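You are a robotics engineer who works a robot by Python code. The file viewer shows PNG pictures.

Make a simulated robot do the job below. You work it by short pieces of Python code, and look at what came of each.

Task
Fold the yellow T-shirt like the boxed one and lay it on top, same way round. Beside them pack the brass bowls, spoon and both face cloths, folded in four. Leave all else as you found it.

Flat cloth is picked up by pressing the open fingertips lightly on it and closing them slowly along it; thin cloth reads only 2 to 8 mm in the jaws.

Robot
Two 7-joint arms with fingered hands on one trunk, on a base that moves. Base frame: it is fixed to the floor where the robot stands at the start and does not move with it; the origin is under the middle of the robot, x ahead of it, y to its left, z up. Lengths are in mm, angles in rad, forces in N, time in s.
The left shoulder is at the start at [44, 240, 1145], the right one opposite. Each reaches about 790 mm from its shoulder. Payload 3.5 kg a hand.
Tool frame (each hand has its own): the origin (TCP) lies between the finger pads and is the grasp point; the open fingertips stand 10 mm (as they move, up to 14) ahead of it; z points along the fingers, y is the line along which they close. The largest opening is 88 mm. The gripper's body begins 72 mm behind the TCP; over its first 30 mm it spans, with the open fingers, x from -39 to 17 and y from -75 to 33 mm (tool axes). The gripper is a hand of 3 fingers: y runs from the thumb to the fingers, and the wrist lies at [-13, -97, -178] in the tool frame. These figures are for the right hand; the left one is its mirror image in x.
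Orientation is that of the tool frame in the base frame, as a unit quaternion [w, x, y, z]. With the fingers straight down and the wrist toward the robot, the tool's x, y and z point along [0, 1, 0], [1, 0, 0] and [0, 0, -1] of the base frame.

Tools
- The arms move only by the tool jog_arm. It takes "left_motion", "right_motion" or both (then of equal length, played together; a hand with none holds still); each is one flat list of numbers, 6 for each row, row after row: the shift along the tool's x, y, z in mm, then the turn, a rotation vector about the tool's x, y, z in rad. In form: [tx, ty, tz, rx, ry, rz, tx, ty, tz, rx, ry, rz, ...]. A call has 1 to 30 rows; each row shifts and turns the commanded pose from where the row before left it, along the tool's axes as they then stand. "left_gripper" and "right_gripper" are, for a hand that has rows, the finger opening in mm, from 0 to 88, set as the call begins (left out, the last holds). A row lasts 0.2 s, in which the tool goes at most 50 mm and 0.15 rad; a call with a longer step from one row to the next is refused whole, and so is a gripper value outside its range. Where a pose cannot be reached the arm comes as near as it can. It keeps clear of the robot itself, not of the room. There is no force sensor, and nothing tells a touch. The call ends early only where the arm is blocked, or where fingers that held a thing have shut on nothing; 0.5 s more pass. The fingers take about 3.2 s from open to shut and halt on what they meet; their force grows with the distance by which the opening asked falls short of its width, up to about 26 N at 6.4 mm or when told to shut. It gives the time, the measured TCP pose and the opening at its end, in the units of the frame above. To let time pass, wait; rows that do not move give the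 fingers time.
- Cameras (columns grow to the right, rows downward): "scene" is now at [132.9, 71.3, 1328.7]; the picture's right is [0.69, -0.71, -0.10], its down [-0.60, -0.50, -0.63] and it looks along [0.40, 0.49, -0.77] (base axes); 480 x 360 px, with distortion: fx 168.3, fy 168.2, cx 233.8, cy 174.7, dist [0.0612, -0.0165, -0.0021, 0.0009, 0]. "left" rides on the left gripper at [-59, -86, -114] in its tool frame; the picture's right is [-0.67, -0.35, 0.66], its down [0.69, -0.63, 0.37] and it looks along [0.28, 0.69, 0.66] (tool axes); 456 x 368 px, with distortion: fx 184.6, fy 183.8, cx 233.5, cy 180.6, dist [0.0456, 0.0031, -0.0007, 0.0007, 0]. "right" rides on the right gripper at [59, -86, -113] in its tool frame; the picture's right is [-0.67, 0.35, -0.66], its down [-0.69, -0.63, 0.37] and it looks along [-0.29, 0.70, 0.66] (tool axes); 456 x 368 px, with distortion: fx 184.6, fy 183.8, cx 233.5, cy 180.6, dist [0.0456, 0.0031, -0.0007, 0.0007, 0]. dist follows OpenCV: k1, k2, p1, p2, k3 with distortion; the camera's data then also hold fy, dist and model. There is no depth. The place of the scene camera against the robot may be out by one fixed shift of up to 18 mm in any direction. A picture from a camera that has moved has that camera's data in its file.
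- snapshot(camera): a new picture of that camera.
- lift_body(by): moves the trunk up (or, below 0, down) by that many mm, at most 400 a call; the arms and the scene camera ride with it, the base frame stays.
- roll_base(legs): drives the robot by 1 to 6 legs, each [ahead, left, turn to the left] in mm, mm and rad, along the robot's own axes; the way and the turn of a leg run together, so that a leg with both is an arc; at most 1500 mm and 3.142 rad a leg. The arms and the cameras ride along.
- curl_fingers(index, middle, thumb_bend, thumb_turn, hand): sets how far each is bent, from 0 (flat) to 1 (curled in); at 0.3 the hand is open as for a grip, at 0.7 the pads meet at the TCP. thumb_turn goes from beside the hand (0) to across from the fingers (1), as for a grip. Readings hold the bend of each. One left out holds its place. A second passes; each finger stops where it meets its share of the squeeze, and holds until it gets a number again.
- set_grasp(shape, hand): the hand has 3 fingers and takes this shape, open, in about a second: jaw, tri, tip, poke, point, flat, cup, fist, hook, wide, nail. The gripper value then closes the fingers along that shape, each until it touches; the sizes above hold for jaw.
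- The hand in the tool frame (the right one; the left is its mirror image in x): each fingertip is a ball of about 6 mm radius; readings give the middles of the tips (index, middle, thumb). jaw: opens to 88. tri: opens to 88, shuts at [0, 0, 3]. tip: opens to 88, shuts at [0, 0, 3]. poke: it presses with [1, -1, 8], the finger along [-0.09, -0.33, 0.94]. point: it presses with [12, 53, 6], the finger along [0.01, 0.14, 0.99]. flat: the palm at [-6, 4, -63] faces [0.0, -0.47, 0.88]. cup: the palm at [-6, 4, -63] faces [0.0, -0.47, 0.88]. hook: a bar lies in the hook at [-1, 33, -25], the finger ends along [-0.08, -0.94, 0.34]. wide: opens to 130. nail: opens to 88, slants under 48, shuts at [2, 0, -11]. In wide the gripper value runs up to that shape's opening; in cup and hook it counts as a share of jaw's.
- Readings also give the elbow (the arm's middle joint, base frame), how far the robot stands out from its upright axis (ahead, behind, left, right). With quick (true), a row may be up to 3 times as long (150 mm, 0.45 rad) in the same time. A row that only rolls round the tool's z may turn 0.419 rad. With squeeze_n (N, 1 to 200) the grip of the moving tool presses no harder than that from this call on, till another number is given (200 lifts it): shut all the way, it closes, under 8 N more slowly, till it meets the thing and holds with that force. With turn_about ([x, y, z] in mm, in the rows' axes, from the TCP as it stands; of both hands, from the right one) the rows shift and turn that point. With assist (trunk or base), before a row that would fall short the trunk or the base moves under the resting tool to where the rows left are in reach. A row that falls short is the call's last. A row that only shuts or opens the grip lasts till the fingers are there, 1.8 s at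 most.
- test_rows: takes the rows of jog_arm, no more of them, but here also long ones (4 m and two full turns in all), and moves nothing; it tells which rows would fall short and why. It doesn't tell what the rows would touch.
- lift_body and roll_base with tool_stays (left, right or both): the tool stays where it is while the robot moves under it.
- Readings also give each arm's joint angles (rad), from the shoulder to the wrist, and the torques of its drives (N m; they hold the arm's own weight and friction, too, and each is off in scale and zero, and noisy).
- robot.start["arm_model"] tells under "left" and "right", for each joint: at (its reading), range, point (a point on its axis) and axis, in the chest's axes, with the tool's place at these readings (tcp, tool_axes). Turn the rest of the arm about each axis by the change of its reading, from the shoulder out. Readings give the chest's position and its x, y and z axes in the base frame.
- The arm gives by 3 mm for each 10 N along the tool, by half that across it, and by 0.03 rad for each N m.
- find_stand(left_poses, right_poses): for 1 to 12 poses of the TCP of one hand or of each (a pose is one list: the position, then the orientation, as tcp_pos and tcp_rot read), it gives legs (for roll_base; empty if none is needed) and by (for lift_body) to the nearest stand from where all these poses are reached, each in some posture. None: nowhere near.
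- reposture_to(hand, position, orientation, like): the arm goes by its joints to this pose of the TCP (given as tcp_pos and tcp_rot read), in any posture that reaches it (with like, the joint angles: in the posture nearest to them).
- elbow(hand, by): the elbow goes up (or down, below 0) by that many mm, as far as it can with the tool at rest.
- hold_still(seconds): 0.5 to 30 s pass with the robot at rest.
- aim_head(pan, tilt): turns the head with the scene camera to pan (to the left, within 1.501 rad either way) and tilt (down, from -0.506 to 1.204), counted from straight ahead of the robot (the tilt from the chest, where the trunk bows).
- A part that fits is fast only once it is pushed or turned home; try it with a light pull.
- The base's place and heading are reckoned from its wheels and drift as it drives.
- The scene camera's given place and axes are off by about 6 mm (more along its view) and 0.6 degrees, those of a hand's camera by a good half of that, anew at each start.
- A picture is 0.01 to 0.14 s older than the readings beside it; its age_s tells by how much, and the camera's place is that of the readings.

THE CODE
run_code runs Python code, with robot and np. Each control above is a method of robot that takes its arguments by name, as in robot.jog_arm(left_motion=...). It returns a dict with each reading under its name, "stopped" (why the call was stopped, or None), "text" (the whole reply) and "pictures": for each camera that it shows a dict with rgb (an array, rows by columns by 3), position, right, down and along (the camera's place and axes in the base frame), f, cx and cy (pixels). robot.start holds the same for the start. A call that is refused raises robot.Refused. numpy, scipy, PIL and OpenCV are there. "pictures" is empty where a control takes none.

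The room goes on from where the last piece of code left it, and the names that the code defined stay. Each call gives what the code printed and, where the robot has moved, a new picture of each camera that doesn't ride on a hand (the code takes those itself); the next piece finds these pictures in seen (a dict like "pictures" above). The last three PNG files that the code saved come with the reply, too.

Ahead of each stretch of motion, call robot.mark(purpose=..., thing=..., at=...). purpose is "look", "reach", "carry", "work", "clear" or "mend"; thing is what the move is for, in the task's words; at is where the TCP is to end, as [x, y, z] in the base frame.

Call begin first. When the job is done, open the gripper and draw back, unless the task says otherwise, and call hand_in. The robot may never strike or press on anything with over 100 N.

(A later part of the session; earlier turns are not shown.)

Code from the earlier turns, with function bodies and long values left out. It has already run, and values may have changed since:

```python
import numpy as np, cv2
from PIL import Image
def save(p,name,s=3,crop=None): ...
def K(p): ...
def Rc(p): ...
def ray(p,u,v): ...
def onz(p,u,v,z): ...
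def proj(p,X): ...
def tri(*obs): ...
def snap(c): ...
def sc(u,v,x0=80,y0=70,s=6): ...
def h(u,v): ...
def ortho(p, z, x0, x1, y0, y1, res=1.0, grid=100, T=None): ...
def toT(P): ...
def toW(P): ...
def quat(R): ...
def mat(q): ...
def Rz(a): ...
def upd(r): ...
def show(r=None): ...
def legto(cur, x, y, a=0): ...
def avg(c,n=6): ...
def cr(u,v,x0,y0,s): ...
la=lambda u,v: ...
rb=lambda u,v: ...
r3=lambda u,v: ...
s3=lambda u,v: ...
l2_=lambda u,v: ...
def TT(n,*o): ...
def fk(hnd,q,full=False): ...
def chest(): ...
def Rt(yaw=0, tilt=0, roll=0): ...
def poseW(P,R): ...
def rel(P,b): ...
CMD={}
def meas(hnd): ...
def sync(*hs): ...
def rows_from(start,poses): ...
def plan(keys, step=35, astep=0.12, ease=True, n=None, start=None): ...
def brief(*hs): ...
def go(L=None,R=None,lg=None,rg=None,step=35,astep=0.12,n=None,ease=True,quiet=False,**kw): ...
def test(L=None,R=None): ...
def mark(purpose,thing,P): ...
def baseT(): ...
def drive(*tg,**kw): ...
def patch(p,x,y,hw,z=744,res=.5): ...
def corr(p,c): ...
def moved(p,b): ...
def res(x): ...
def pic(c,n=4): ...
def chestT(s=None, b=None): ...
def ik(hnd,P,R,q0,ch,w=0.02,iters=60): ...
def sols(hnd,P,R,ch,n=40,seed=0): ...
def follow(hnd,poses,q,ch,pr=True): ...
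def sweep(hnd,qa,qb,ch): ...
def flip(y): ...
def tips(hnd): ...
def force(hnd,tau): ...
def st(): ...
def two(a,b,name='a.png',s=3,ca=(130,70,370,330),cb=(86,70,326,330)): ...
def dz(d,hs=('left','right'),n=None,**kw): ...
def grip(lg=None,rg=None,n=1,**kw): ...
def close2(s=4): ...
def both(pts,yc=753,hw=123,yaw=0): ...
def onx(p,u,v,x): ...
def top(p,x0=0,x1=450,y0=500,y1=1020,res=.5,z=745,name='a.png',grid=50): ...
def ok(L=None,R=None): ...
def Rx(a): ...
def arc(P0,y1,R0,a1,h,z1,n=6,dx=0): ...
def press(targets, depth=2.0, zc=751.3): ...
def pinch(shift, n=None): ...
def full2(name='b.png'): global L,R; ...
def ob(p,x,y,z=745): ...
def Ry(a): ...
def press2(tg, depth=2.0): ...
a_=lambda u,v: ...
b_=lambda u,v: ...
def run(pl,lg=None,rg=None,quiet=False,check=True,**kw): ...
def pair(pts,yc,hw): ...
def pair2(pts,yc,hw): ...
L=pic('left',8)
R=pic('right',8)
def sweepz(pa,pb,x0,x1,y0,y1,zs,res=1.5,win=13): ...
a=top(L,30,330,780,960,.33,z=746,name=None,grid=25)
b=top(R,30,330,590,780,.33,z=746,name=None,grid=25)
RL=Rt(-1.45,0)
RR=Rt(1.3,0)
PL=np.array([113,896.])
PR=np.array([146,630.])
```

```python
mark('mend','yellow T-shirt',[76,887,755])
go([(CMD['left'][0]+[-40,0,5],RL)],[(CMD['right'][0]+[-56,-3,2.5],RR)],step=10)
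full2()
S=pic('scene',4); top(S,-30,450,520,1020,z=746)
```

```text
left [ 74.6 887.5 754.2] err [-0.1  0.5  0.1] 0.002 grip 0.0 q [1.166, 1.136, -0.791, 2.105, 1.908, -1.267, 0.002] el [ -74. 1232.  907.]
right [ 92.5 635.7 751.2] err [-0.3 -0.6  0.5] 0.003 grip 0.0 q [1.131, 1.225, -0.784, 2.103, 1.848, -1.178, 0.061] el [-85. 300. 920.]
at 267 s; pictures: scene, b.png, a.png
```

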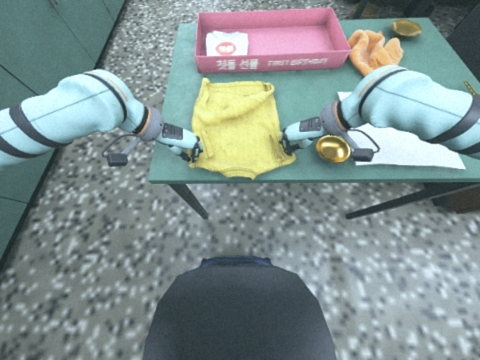

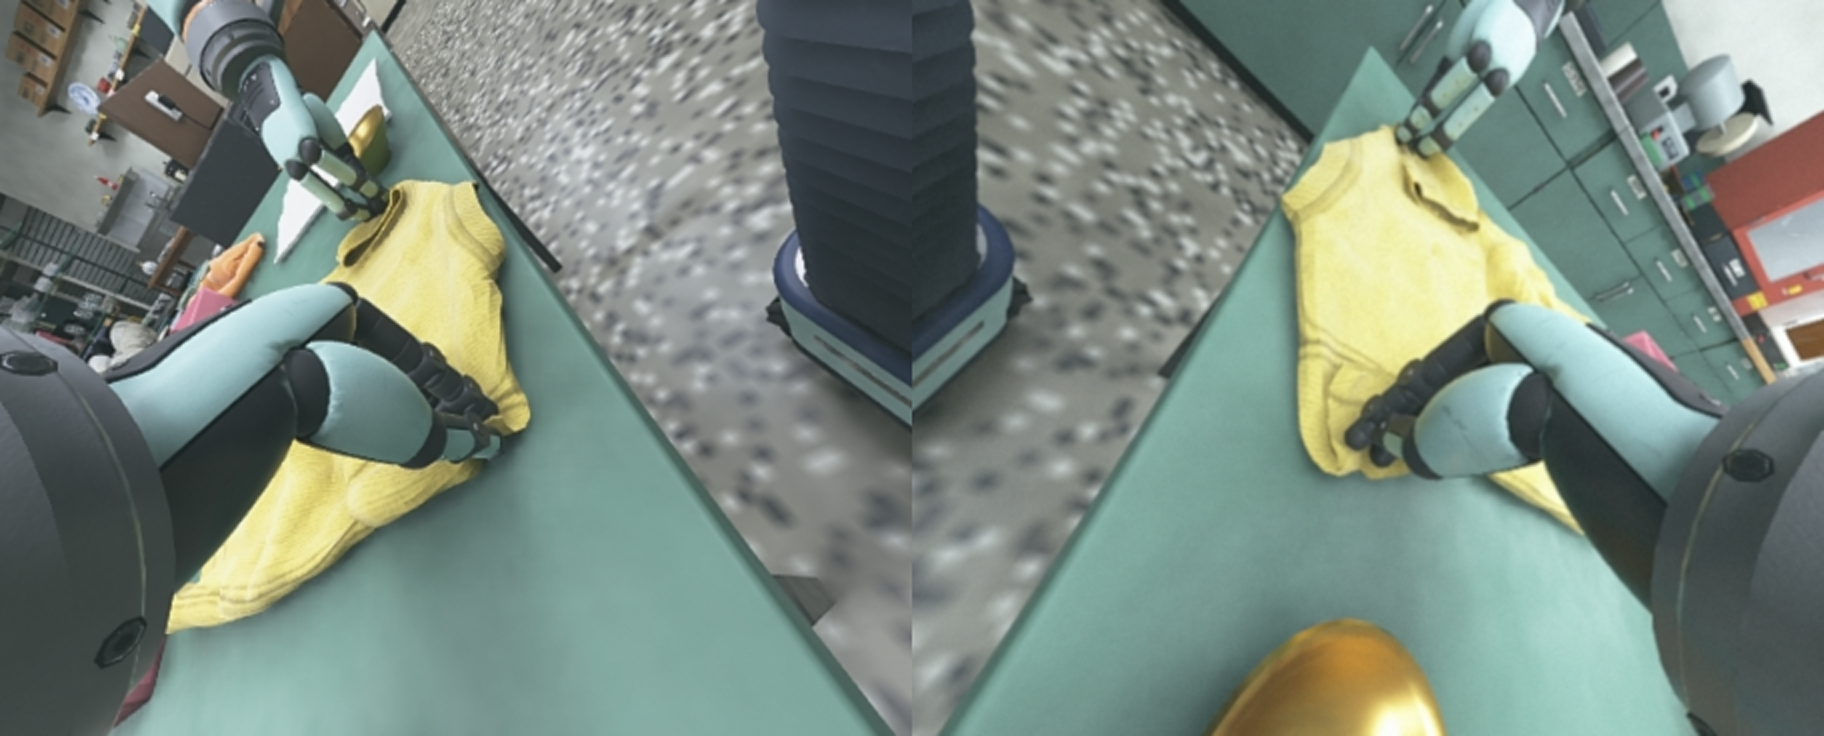

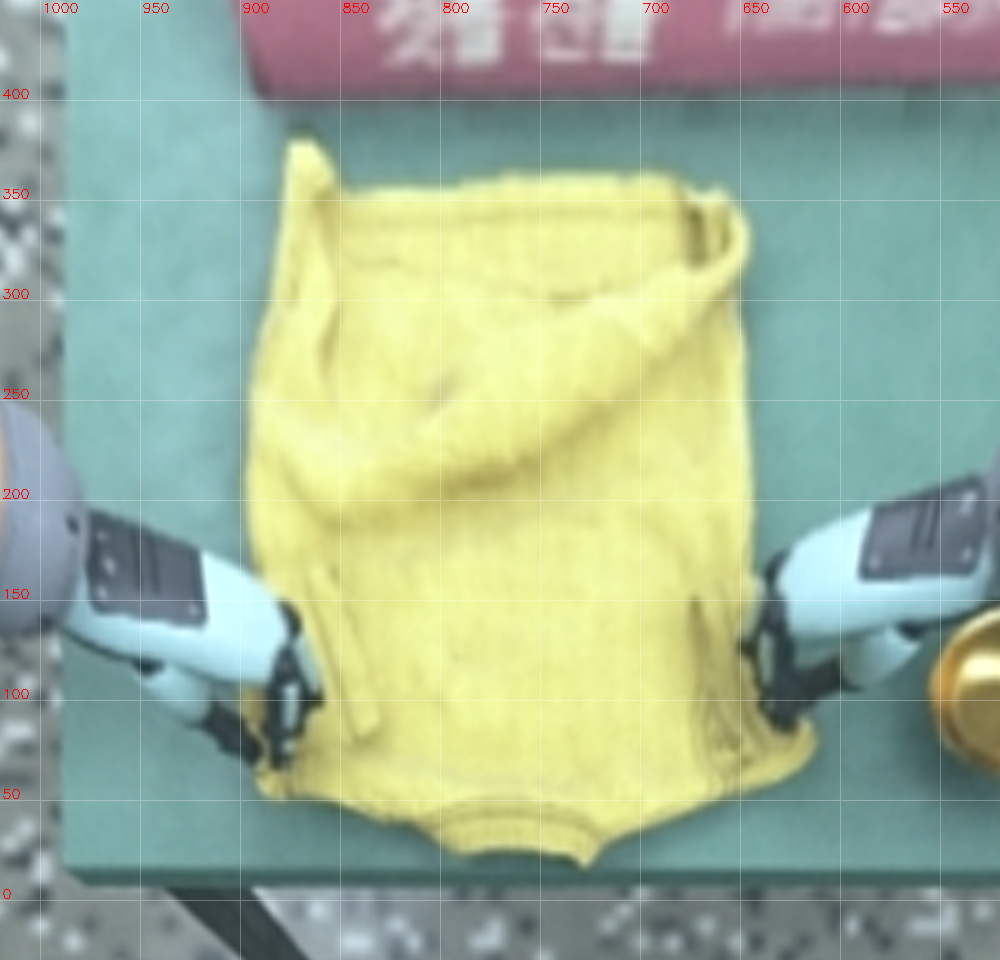

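```python
mark('mend','yellow T-shirt',[362,885,805])
go([(CMD['left'][0]+[0,7,1],RL)],[(CMD['right'][0]+[0,0,8],RR)],lg=22,rg=26,n=4,quiet=True)
go([([85,897,790],RL),([295,895,815],Rt(-1.35,0))],[([105,633,795],RR),([272,632,815],Rt(1.35,0))],lg=26,step=32,quiet=True)
drive((-335,775,0))
brief()
full2()
S=pic('scene',4); top(S,-30,450,520,1020,z=746)
```

```text
base [-339.142  769.956   -0.005] None
left [360.5 886.2 816. ] err [0. 0. 0.] 0.0 grip 27.2 q [1.607, 0.75, -0.808, 1.012, 2.175, -1.585, -0.372] el [  89. 1102.  949.]
right [334.9 622.9 815.7] err [0. 0. 0.] 0.0 grip 23.2 q [1.532, 0.883, -0.805, 1.21, 2.201, -1.557, -0.321] el [ 69. 395. 945.]
at 272 s; pictures: scene, b.png, a.png
```

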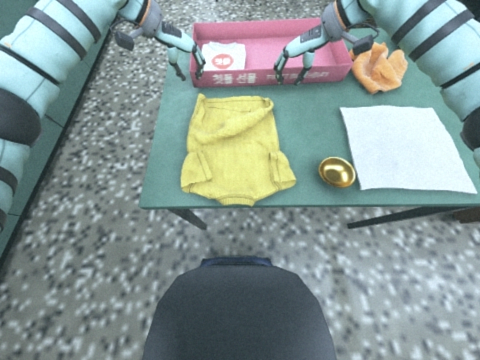

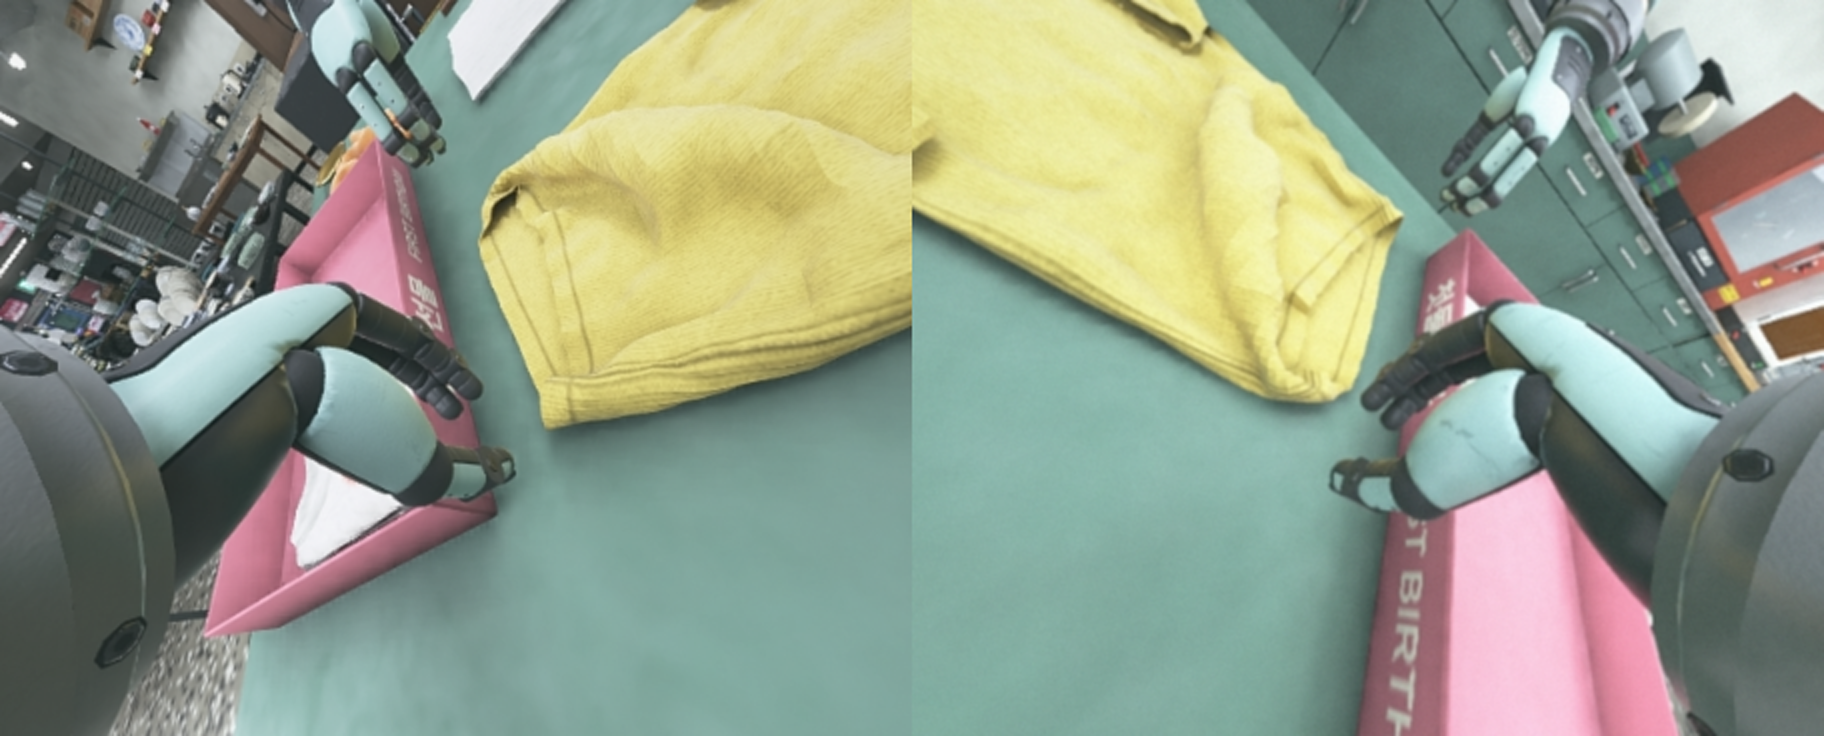

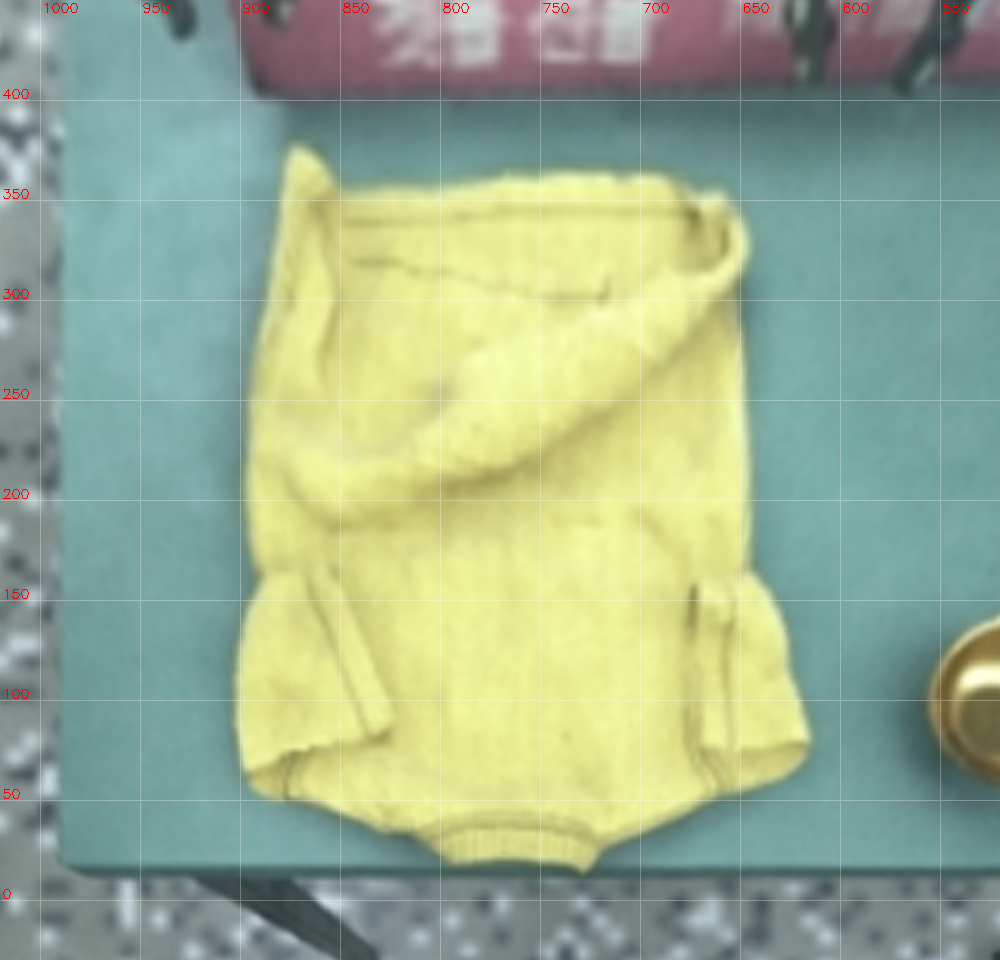

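```python
two(L,R,'a.png',s=5,ca=(225,60,405,230),cb=(120,60,300,230))
a=top(L,200,400,760,920,.25,z=750,name=None,grid=25); b=top(R,200,400,620,780,.25,z=750,name=None,grid=25)
Image.fromarray(np.hstack([a,b])).save('b.png')
TT('Lcorner',(L,272,213),(R,245.5,108))
```

```text
Lcorner [353.1 875.4 763.7] [2.3, 2.3]
at 272 s; pictures: a.png, b.png
```

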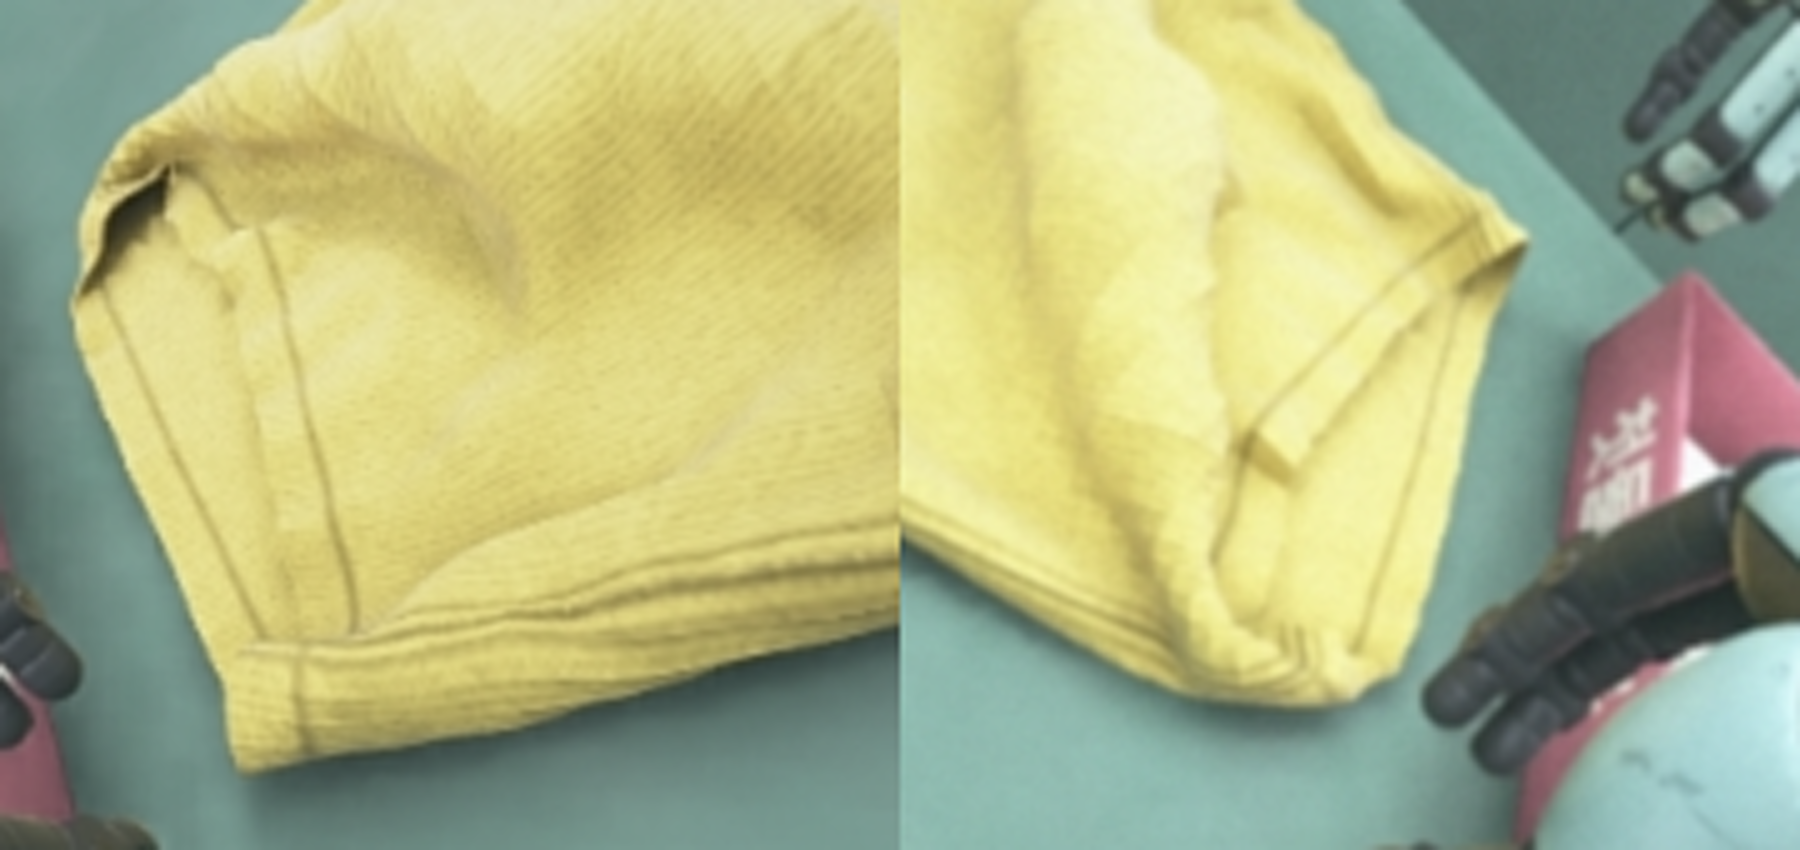

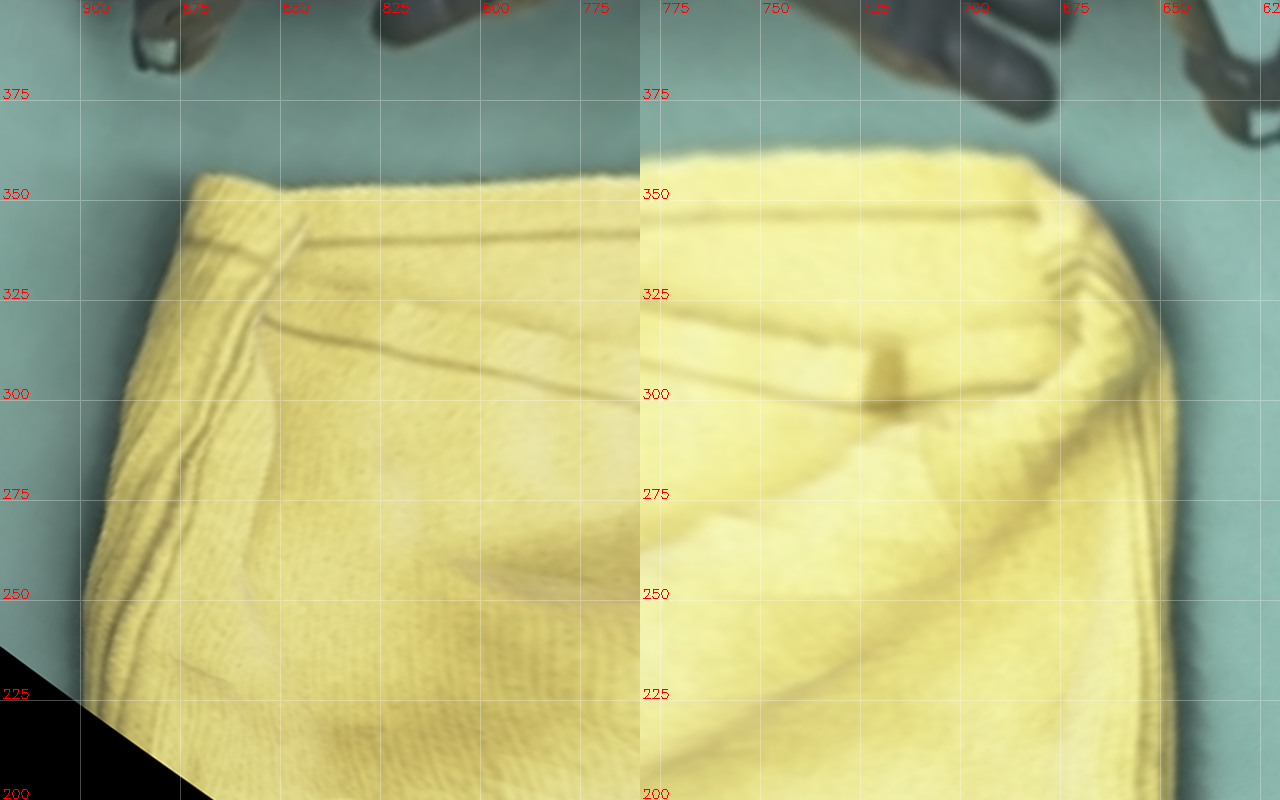

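```python
TT('Ltip',(L,273,190.4),(R,233,117.5))
TT('Rarch',(L,258,93),(R,190,190))
TT('Rseam',(L,246,101),(R,200,185))
TT('Rloop',(L,240.5,121),(R,219,195))
TT('backhem kink',(L,271,108),(R,199,154))
l=pic('left',8);r=pic('right',8)
def enh(im):
    g=cv2.cvtColor(im,cv2.COLOR_RGB2LAB); g[...,0]=cv2.createCLAHE(3,(2,2)).apply(g[...,0]); return cv2.cvtColor(g,cv2.COLOR_LAB2RGB)
a=enh(l['rgb'][70:140,225:295]);b=enh(r['rgb'][145:215,160:230])
save(np.hstack([a,b]),'a.png',12)
a=enh(l['rgb'][160:230,255:325]);b=enh(r['rgb'][80:150,190:260])
save(np.hstack([a,b]),'b.png',12)
```

```text
Ltip [344.5 845.1 750.4] [0.7, 0.7]
Rarch [313.  664.4 750.7] [7.5, 7.5]
Rseam [327.2 673.5 758.2] [0.2, 0.2]
Rloop [358.2 684.  745.9] [4.4, 4.4]
backhem kink [306.7 720.  750.7] [6.3, 6.3]
at 272 s; pictures: a.png, b.png
```

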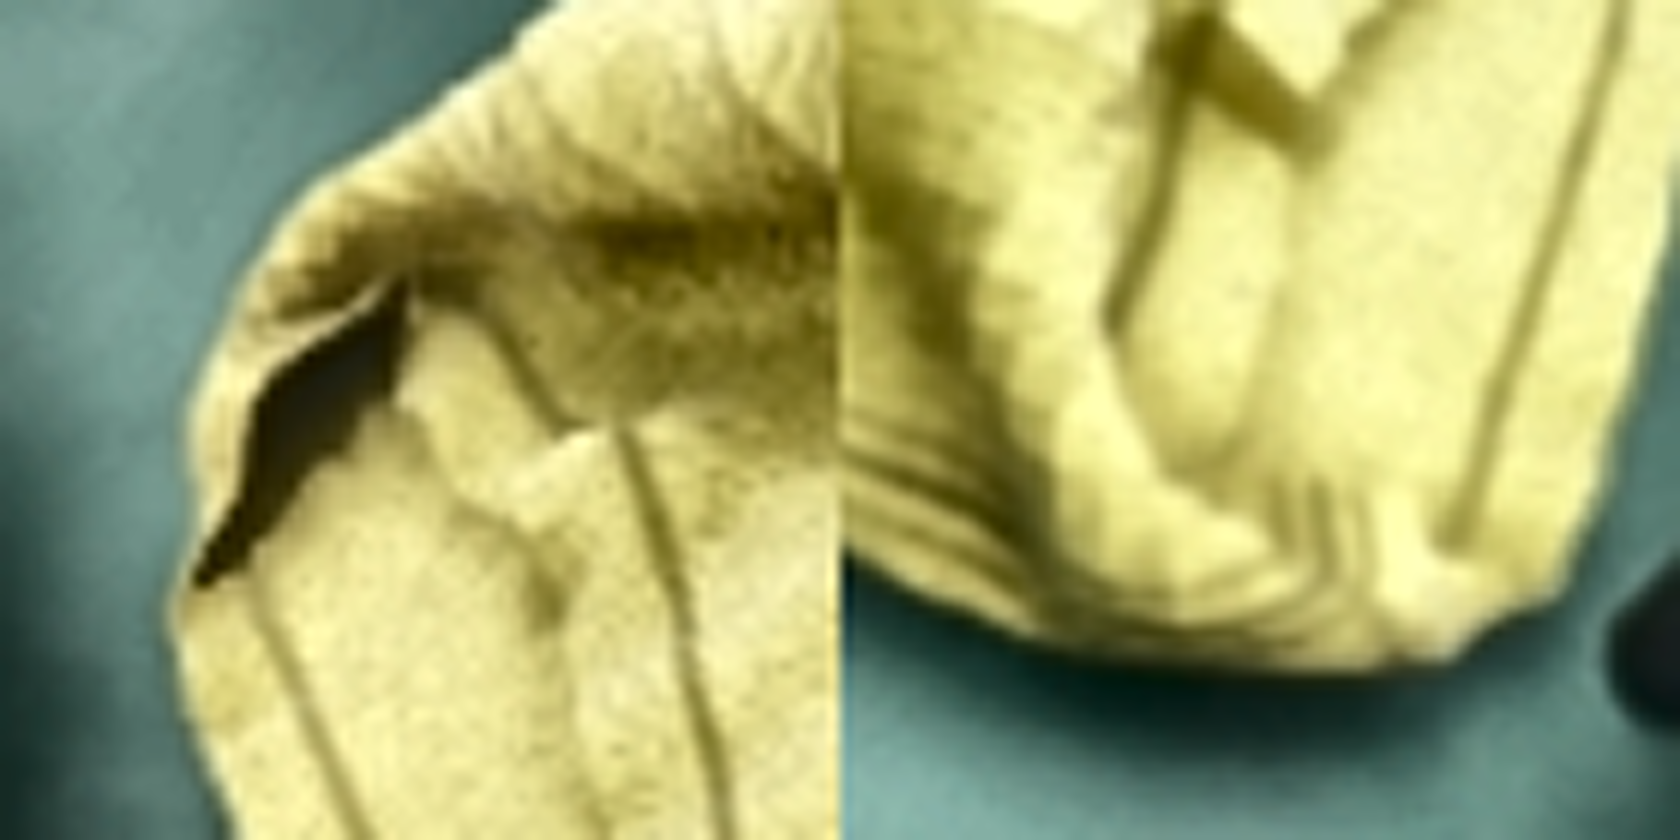

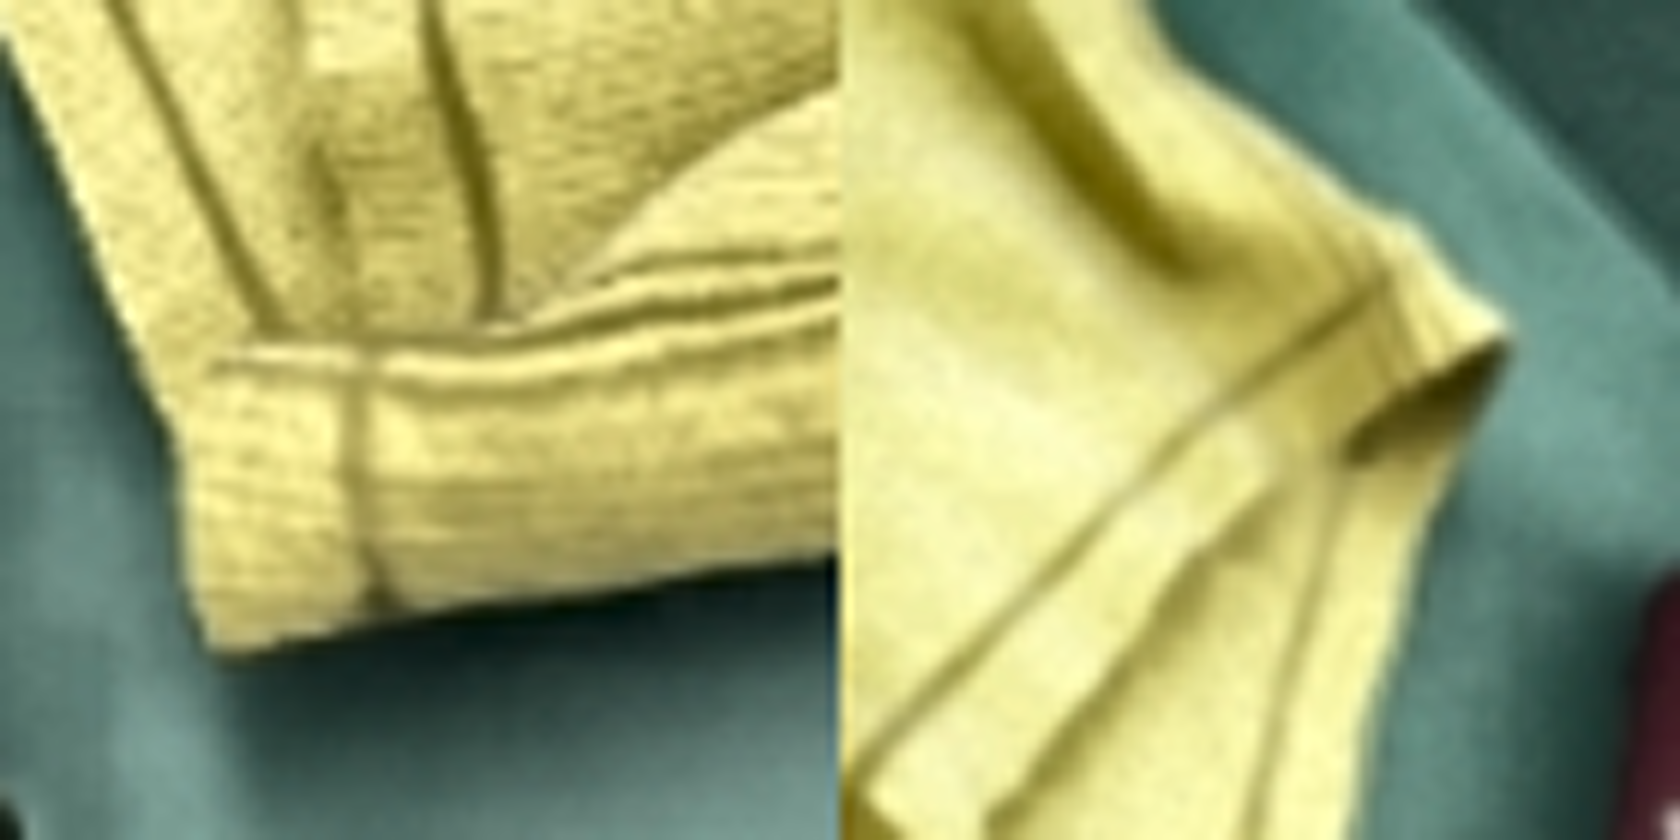

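```python
mark('mend','yellow T-shirt',[330,662,756])
RL=Rt(-1.45,0);RR=Rt(1.5,0)
go([([335,872,782],RL),([329,869,764],RL)],[([330,655,790],RR),([329,660,772],RR)],lg=44,rg=36,step=14,quiet=True)
go([([329,869,750.5],RL)],[([329,661,755],RR)],step=8,quiet=True)
st()
grip(None,0)
full2()
two(L,R,'a.png',s=6,ca=(150,50,270,160),cb=(170,170,290,280))
```

```text
left [329.2 869.1 750.9] err [0.2 0.1 0.4] g 43.8 tipz [747.6 747.6 748.6] tau [14.44, 4.92, 4.2, 2.08, 0.01, -0.03] bend [0.51, 0.5, 0.5, 1.0]
right [329.  661.1 754.5] err [ 0.   0.1 -0.5] g 33.6 tipz [751.  751.2 751.4] tau [13.7, 5.34, 3.9, 1.79, 0.2, 0.16] bend [0.54, 0.54, 0.55, 1.0]
at 277 s; pictures: scene, b.png, a.png
```

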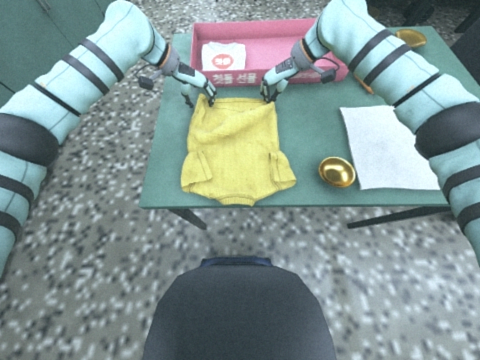

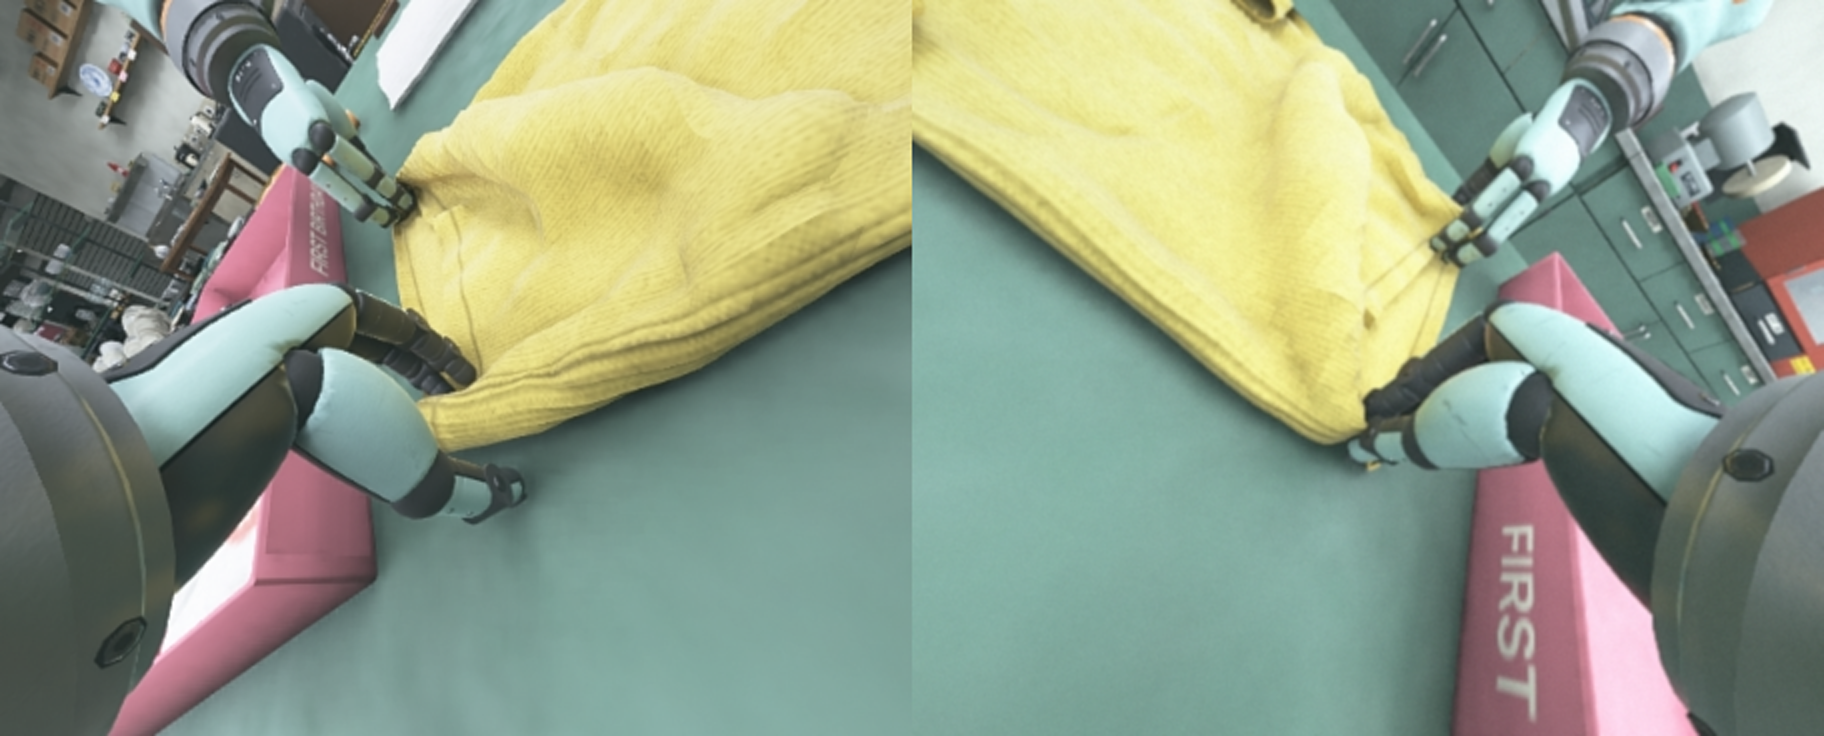

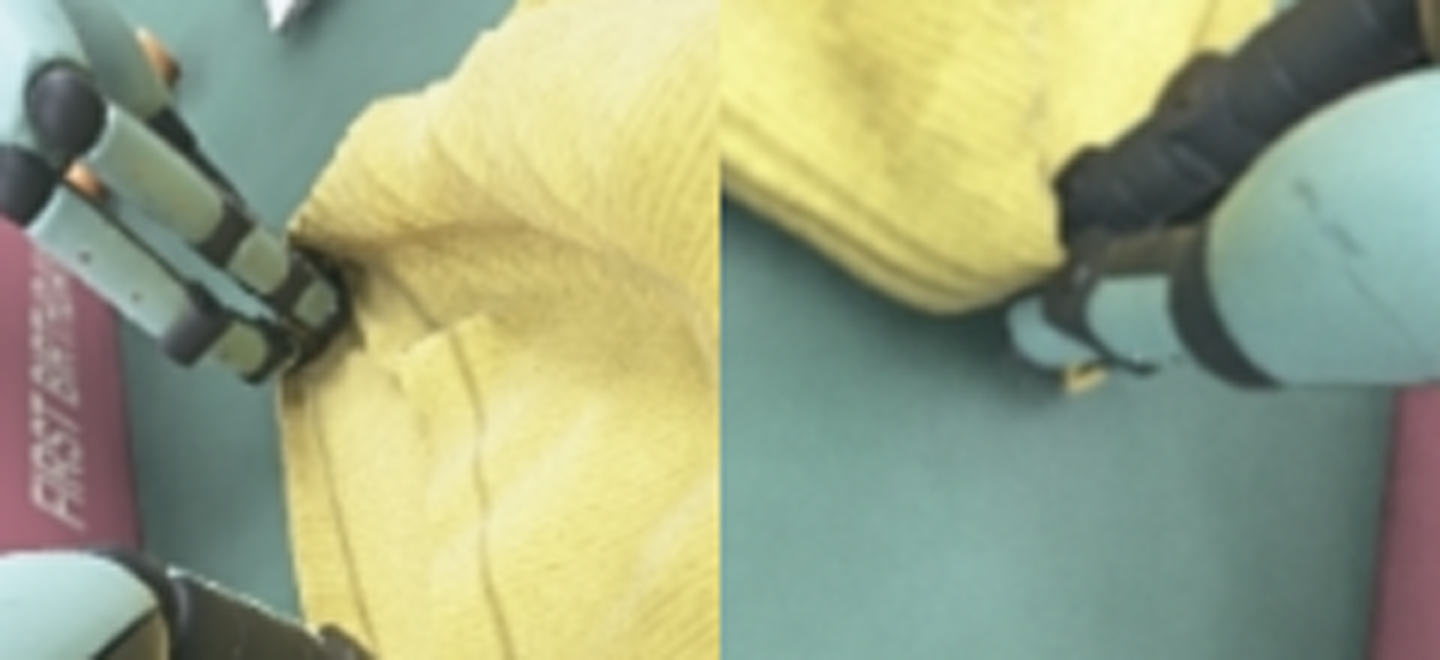

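```python
mark('mend','yellow T-shirt',[362,645,764])
go([([329,869,749.3],RL)],[([358,650,765],RR)],step=8,quiet=True)
st()
full2()
S=pic('scene',4); top(S,-30,450,520,1020,z=746)
```

```text
left [329.6 868.6 750.7] err [ 0.6 -0.4  1.4] g 44.4 tipz [748.  747.5 749.3] tau [13.31, 5.9, 3.36, 2.21, -0.23, -0.25] bend [0.49, 0.5, 0.5, 1.0]
right [358.3 650.2 764.5] err [ 0.3  0.2 -0.5] g 0.0 tipz [760.3 761.6 760.1] tau [14.43, 7.26, 3.57, 1.73, -0.05, 0.08] bend [0.69, 0.71, 0.7, 1.0]
at 279 s; pictures: scene, b.png, a.png
```

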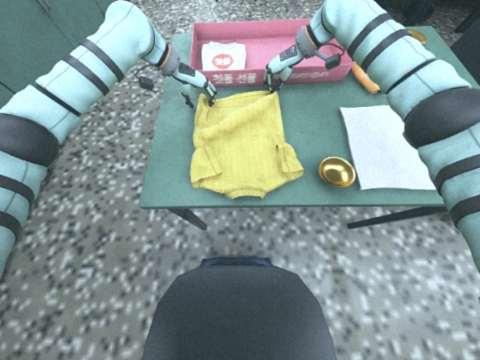

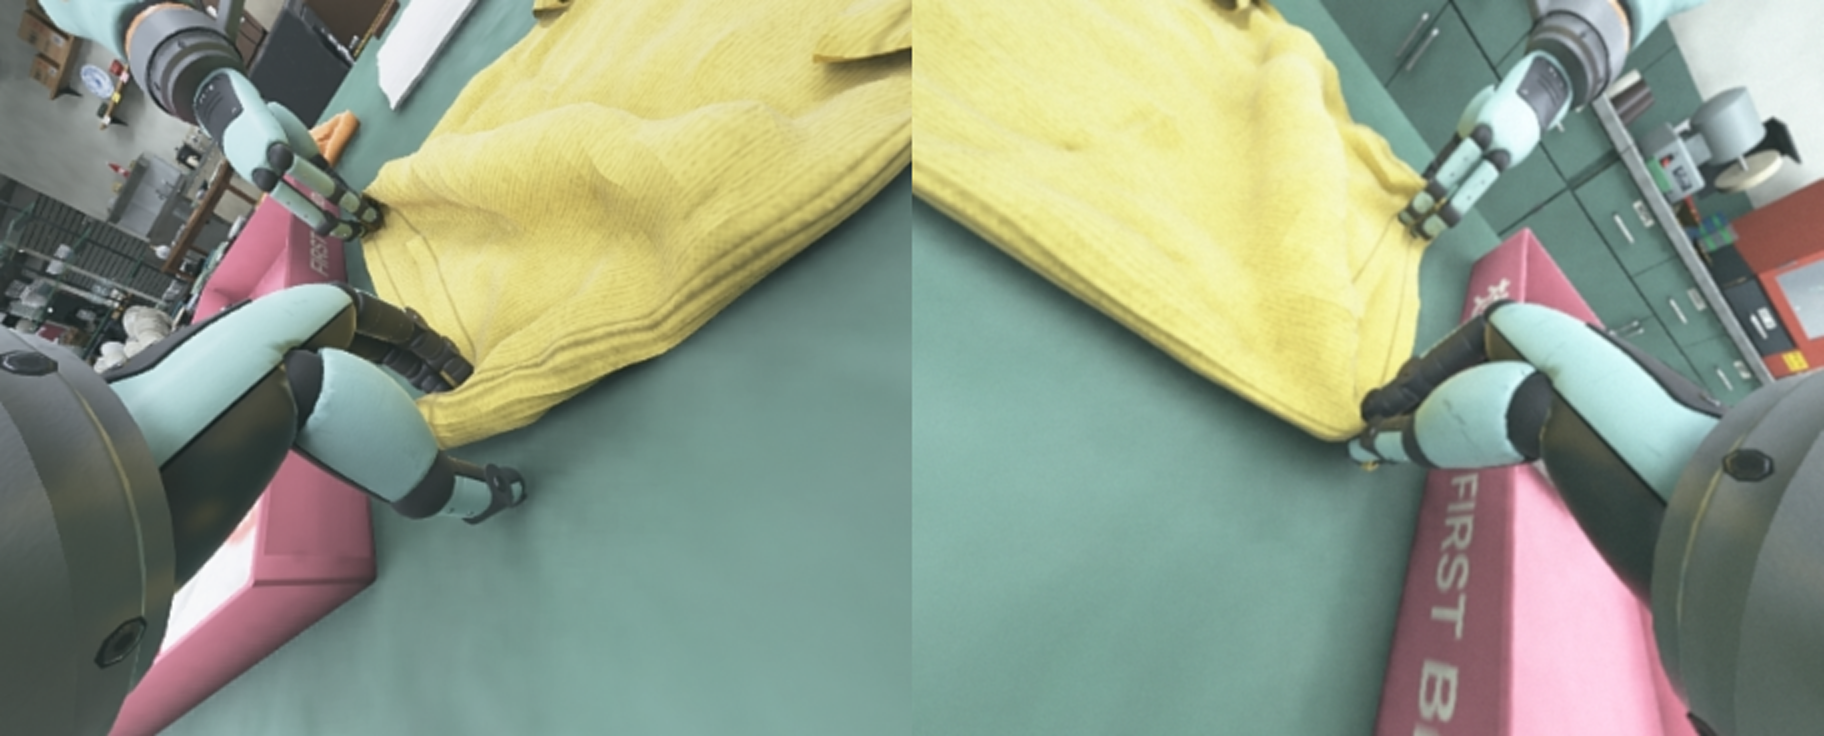

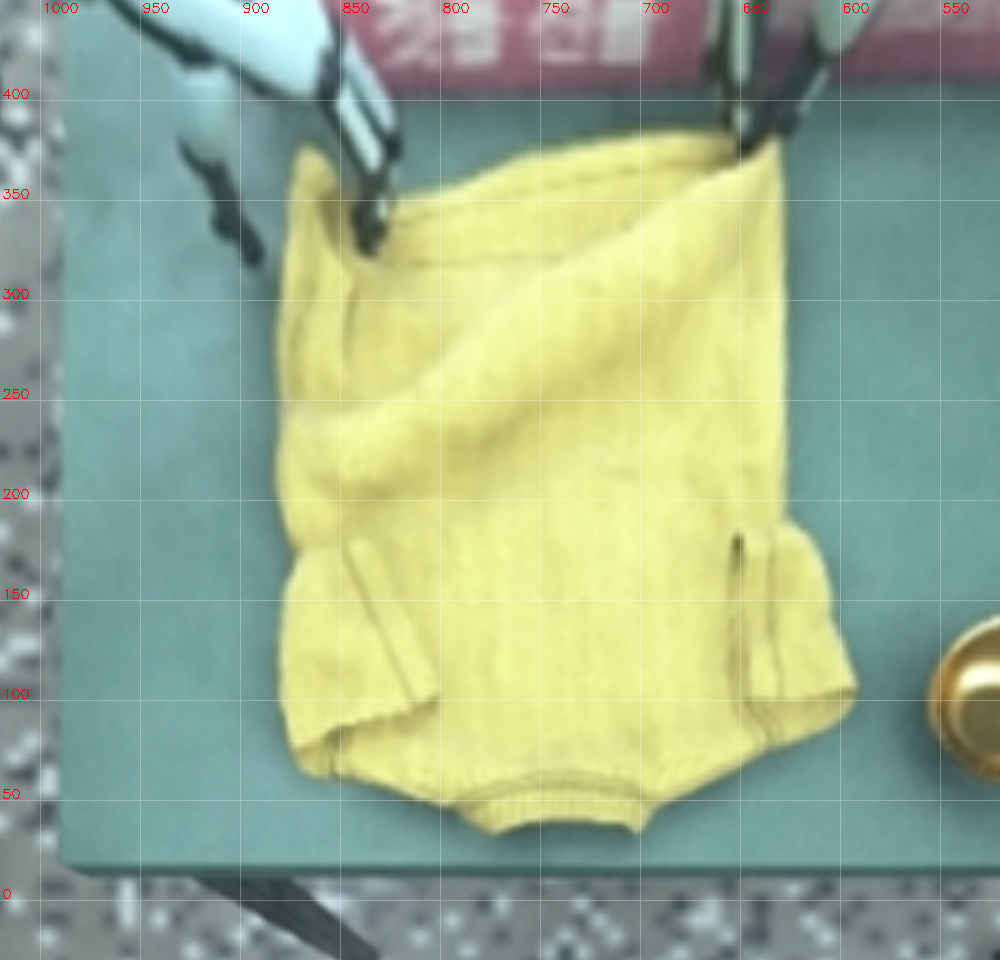

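```python
mark('mend','yellow T-shirt',[362,890,764])
go([([331,869,751.5],RL)],[([352,655,762],RR)],step=8,quiet=True)
pinch({'left':-18})
st()
go([([345,888,764],RL)],None,step=8,quiet=True)
full2()
S=pic('scene',4); top(S,-30,450,520,1020,z=746)
```

```text
left [329.  886.5 752.4] err [ 0.2 -0.4  0.9] g 0.0 tipz [748.1 747.9 748.3] tau [13.93, 6.51, 4.09, 1.51, -0.24, -0.16] bend [0.69, 0.71, 0.7, 1.0]
right [352.7 655.7 761.3] err [ 0.7  0.7 -0.7] g 0.0 tipz [757.1 757.9 756.9] tau [14.13, 7.25, 3.46, 1.77, -0.01, 0.01] bend [0.69, 0.71, 0.7, 1.0]
at 288 s; pictures: scene, b.png, a.png
```

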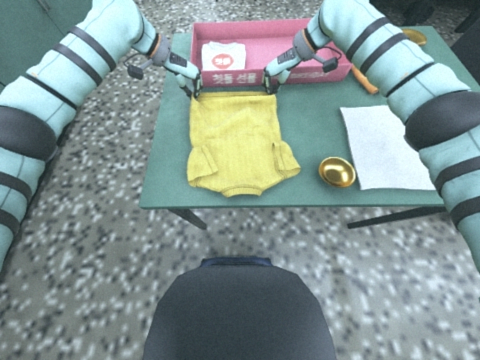

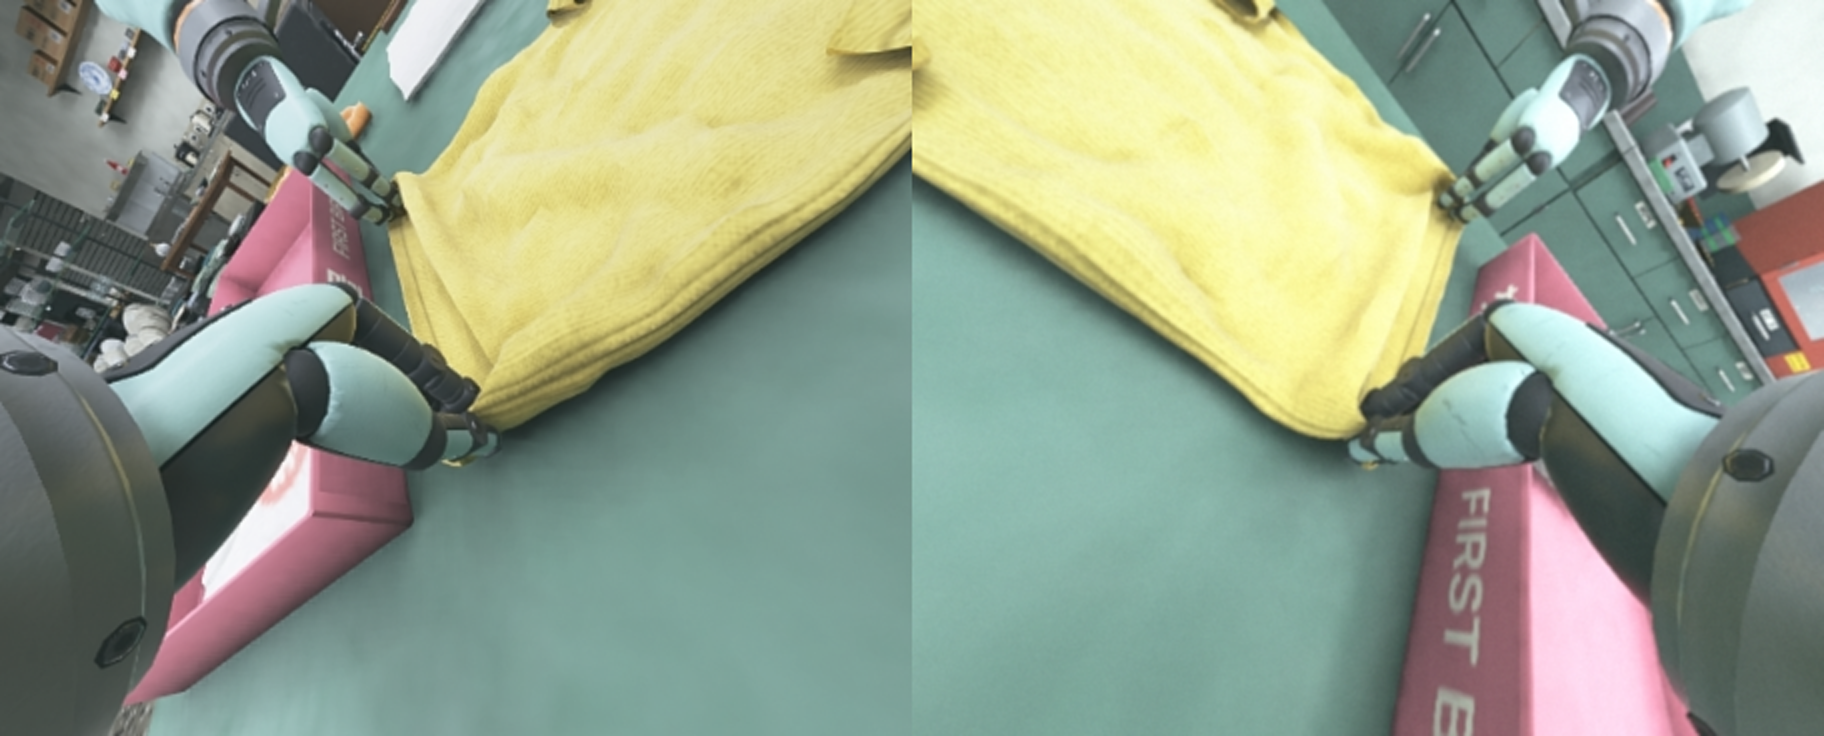

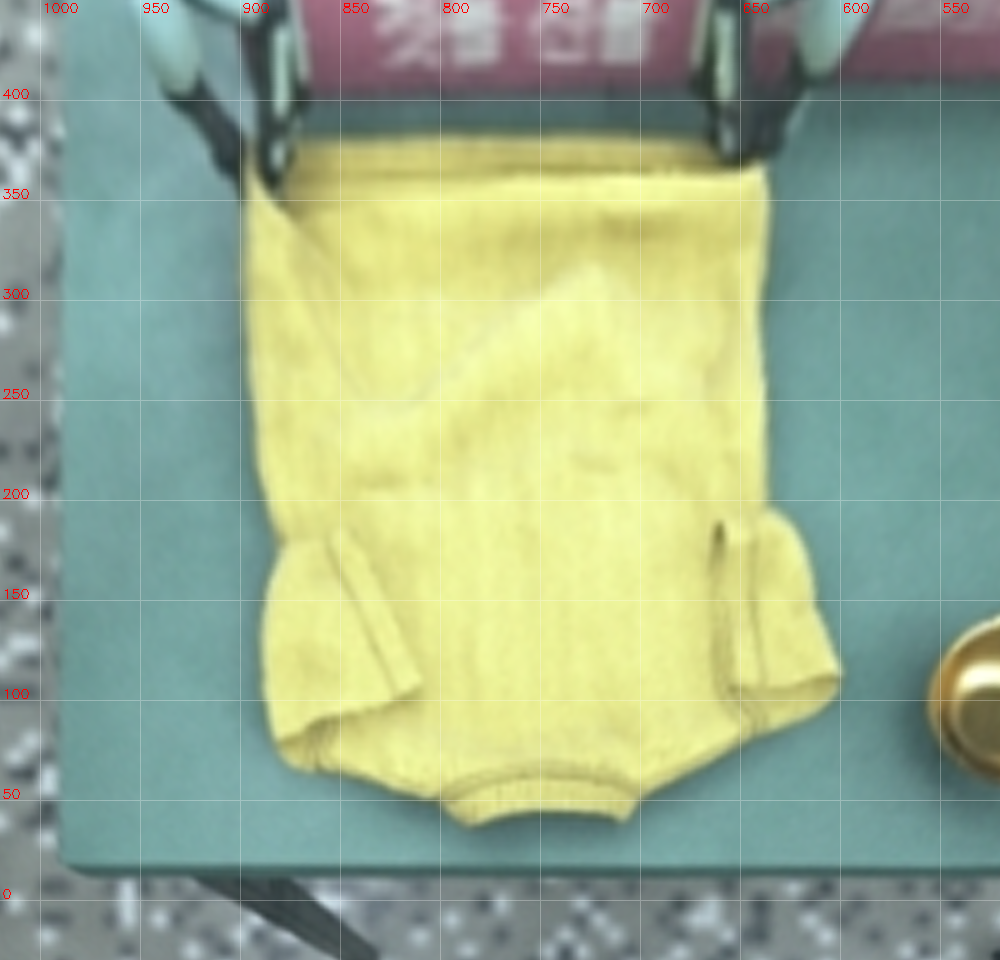

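```python
mark('work','yellow T-shirt',[348,804,761])
Lk=[];Rk=[]
for t in np.linspace(0,1,7)[1:]:
    ph=t*np.pi; hw=116-(116-45)*(1-np.cos(ph))/2; c=771-12*min(1,t*1.6); z=763-1*t+27*np.sin(ph)
    Lk.append(([346+2*t,c+hw,z],Rt(-1.45-.1*t,0))); Rk.append(([351-3*t,c-hw,z],Rt(1.5+.05*t,0)))
go(Lk,Rk,step=11)
full2()
S=pic('scene',4); top(S,-30,450,520,1020,z=748)
```

```text
left [349.3 803.7 761.5] err [ 1.3 -0.3 -0.5] 0.003 grip 0.0 q [1.616, 0.501, -0.812, 0.827, 2.115, -1.581, -0.555] el [ 100. 1032.  925.]
right [349.  714.3 762.1] err [1.  0.3 0.1] 0.008 grip 0.0 q [1.599, 0.55, -0.817, 0.862, 2.143, -1.592, -0.559] el [ 96. 491. 925.]
at 292 s; pictures: scene, b.png, a.png
```

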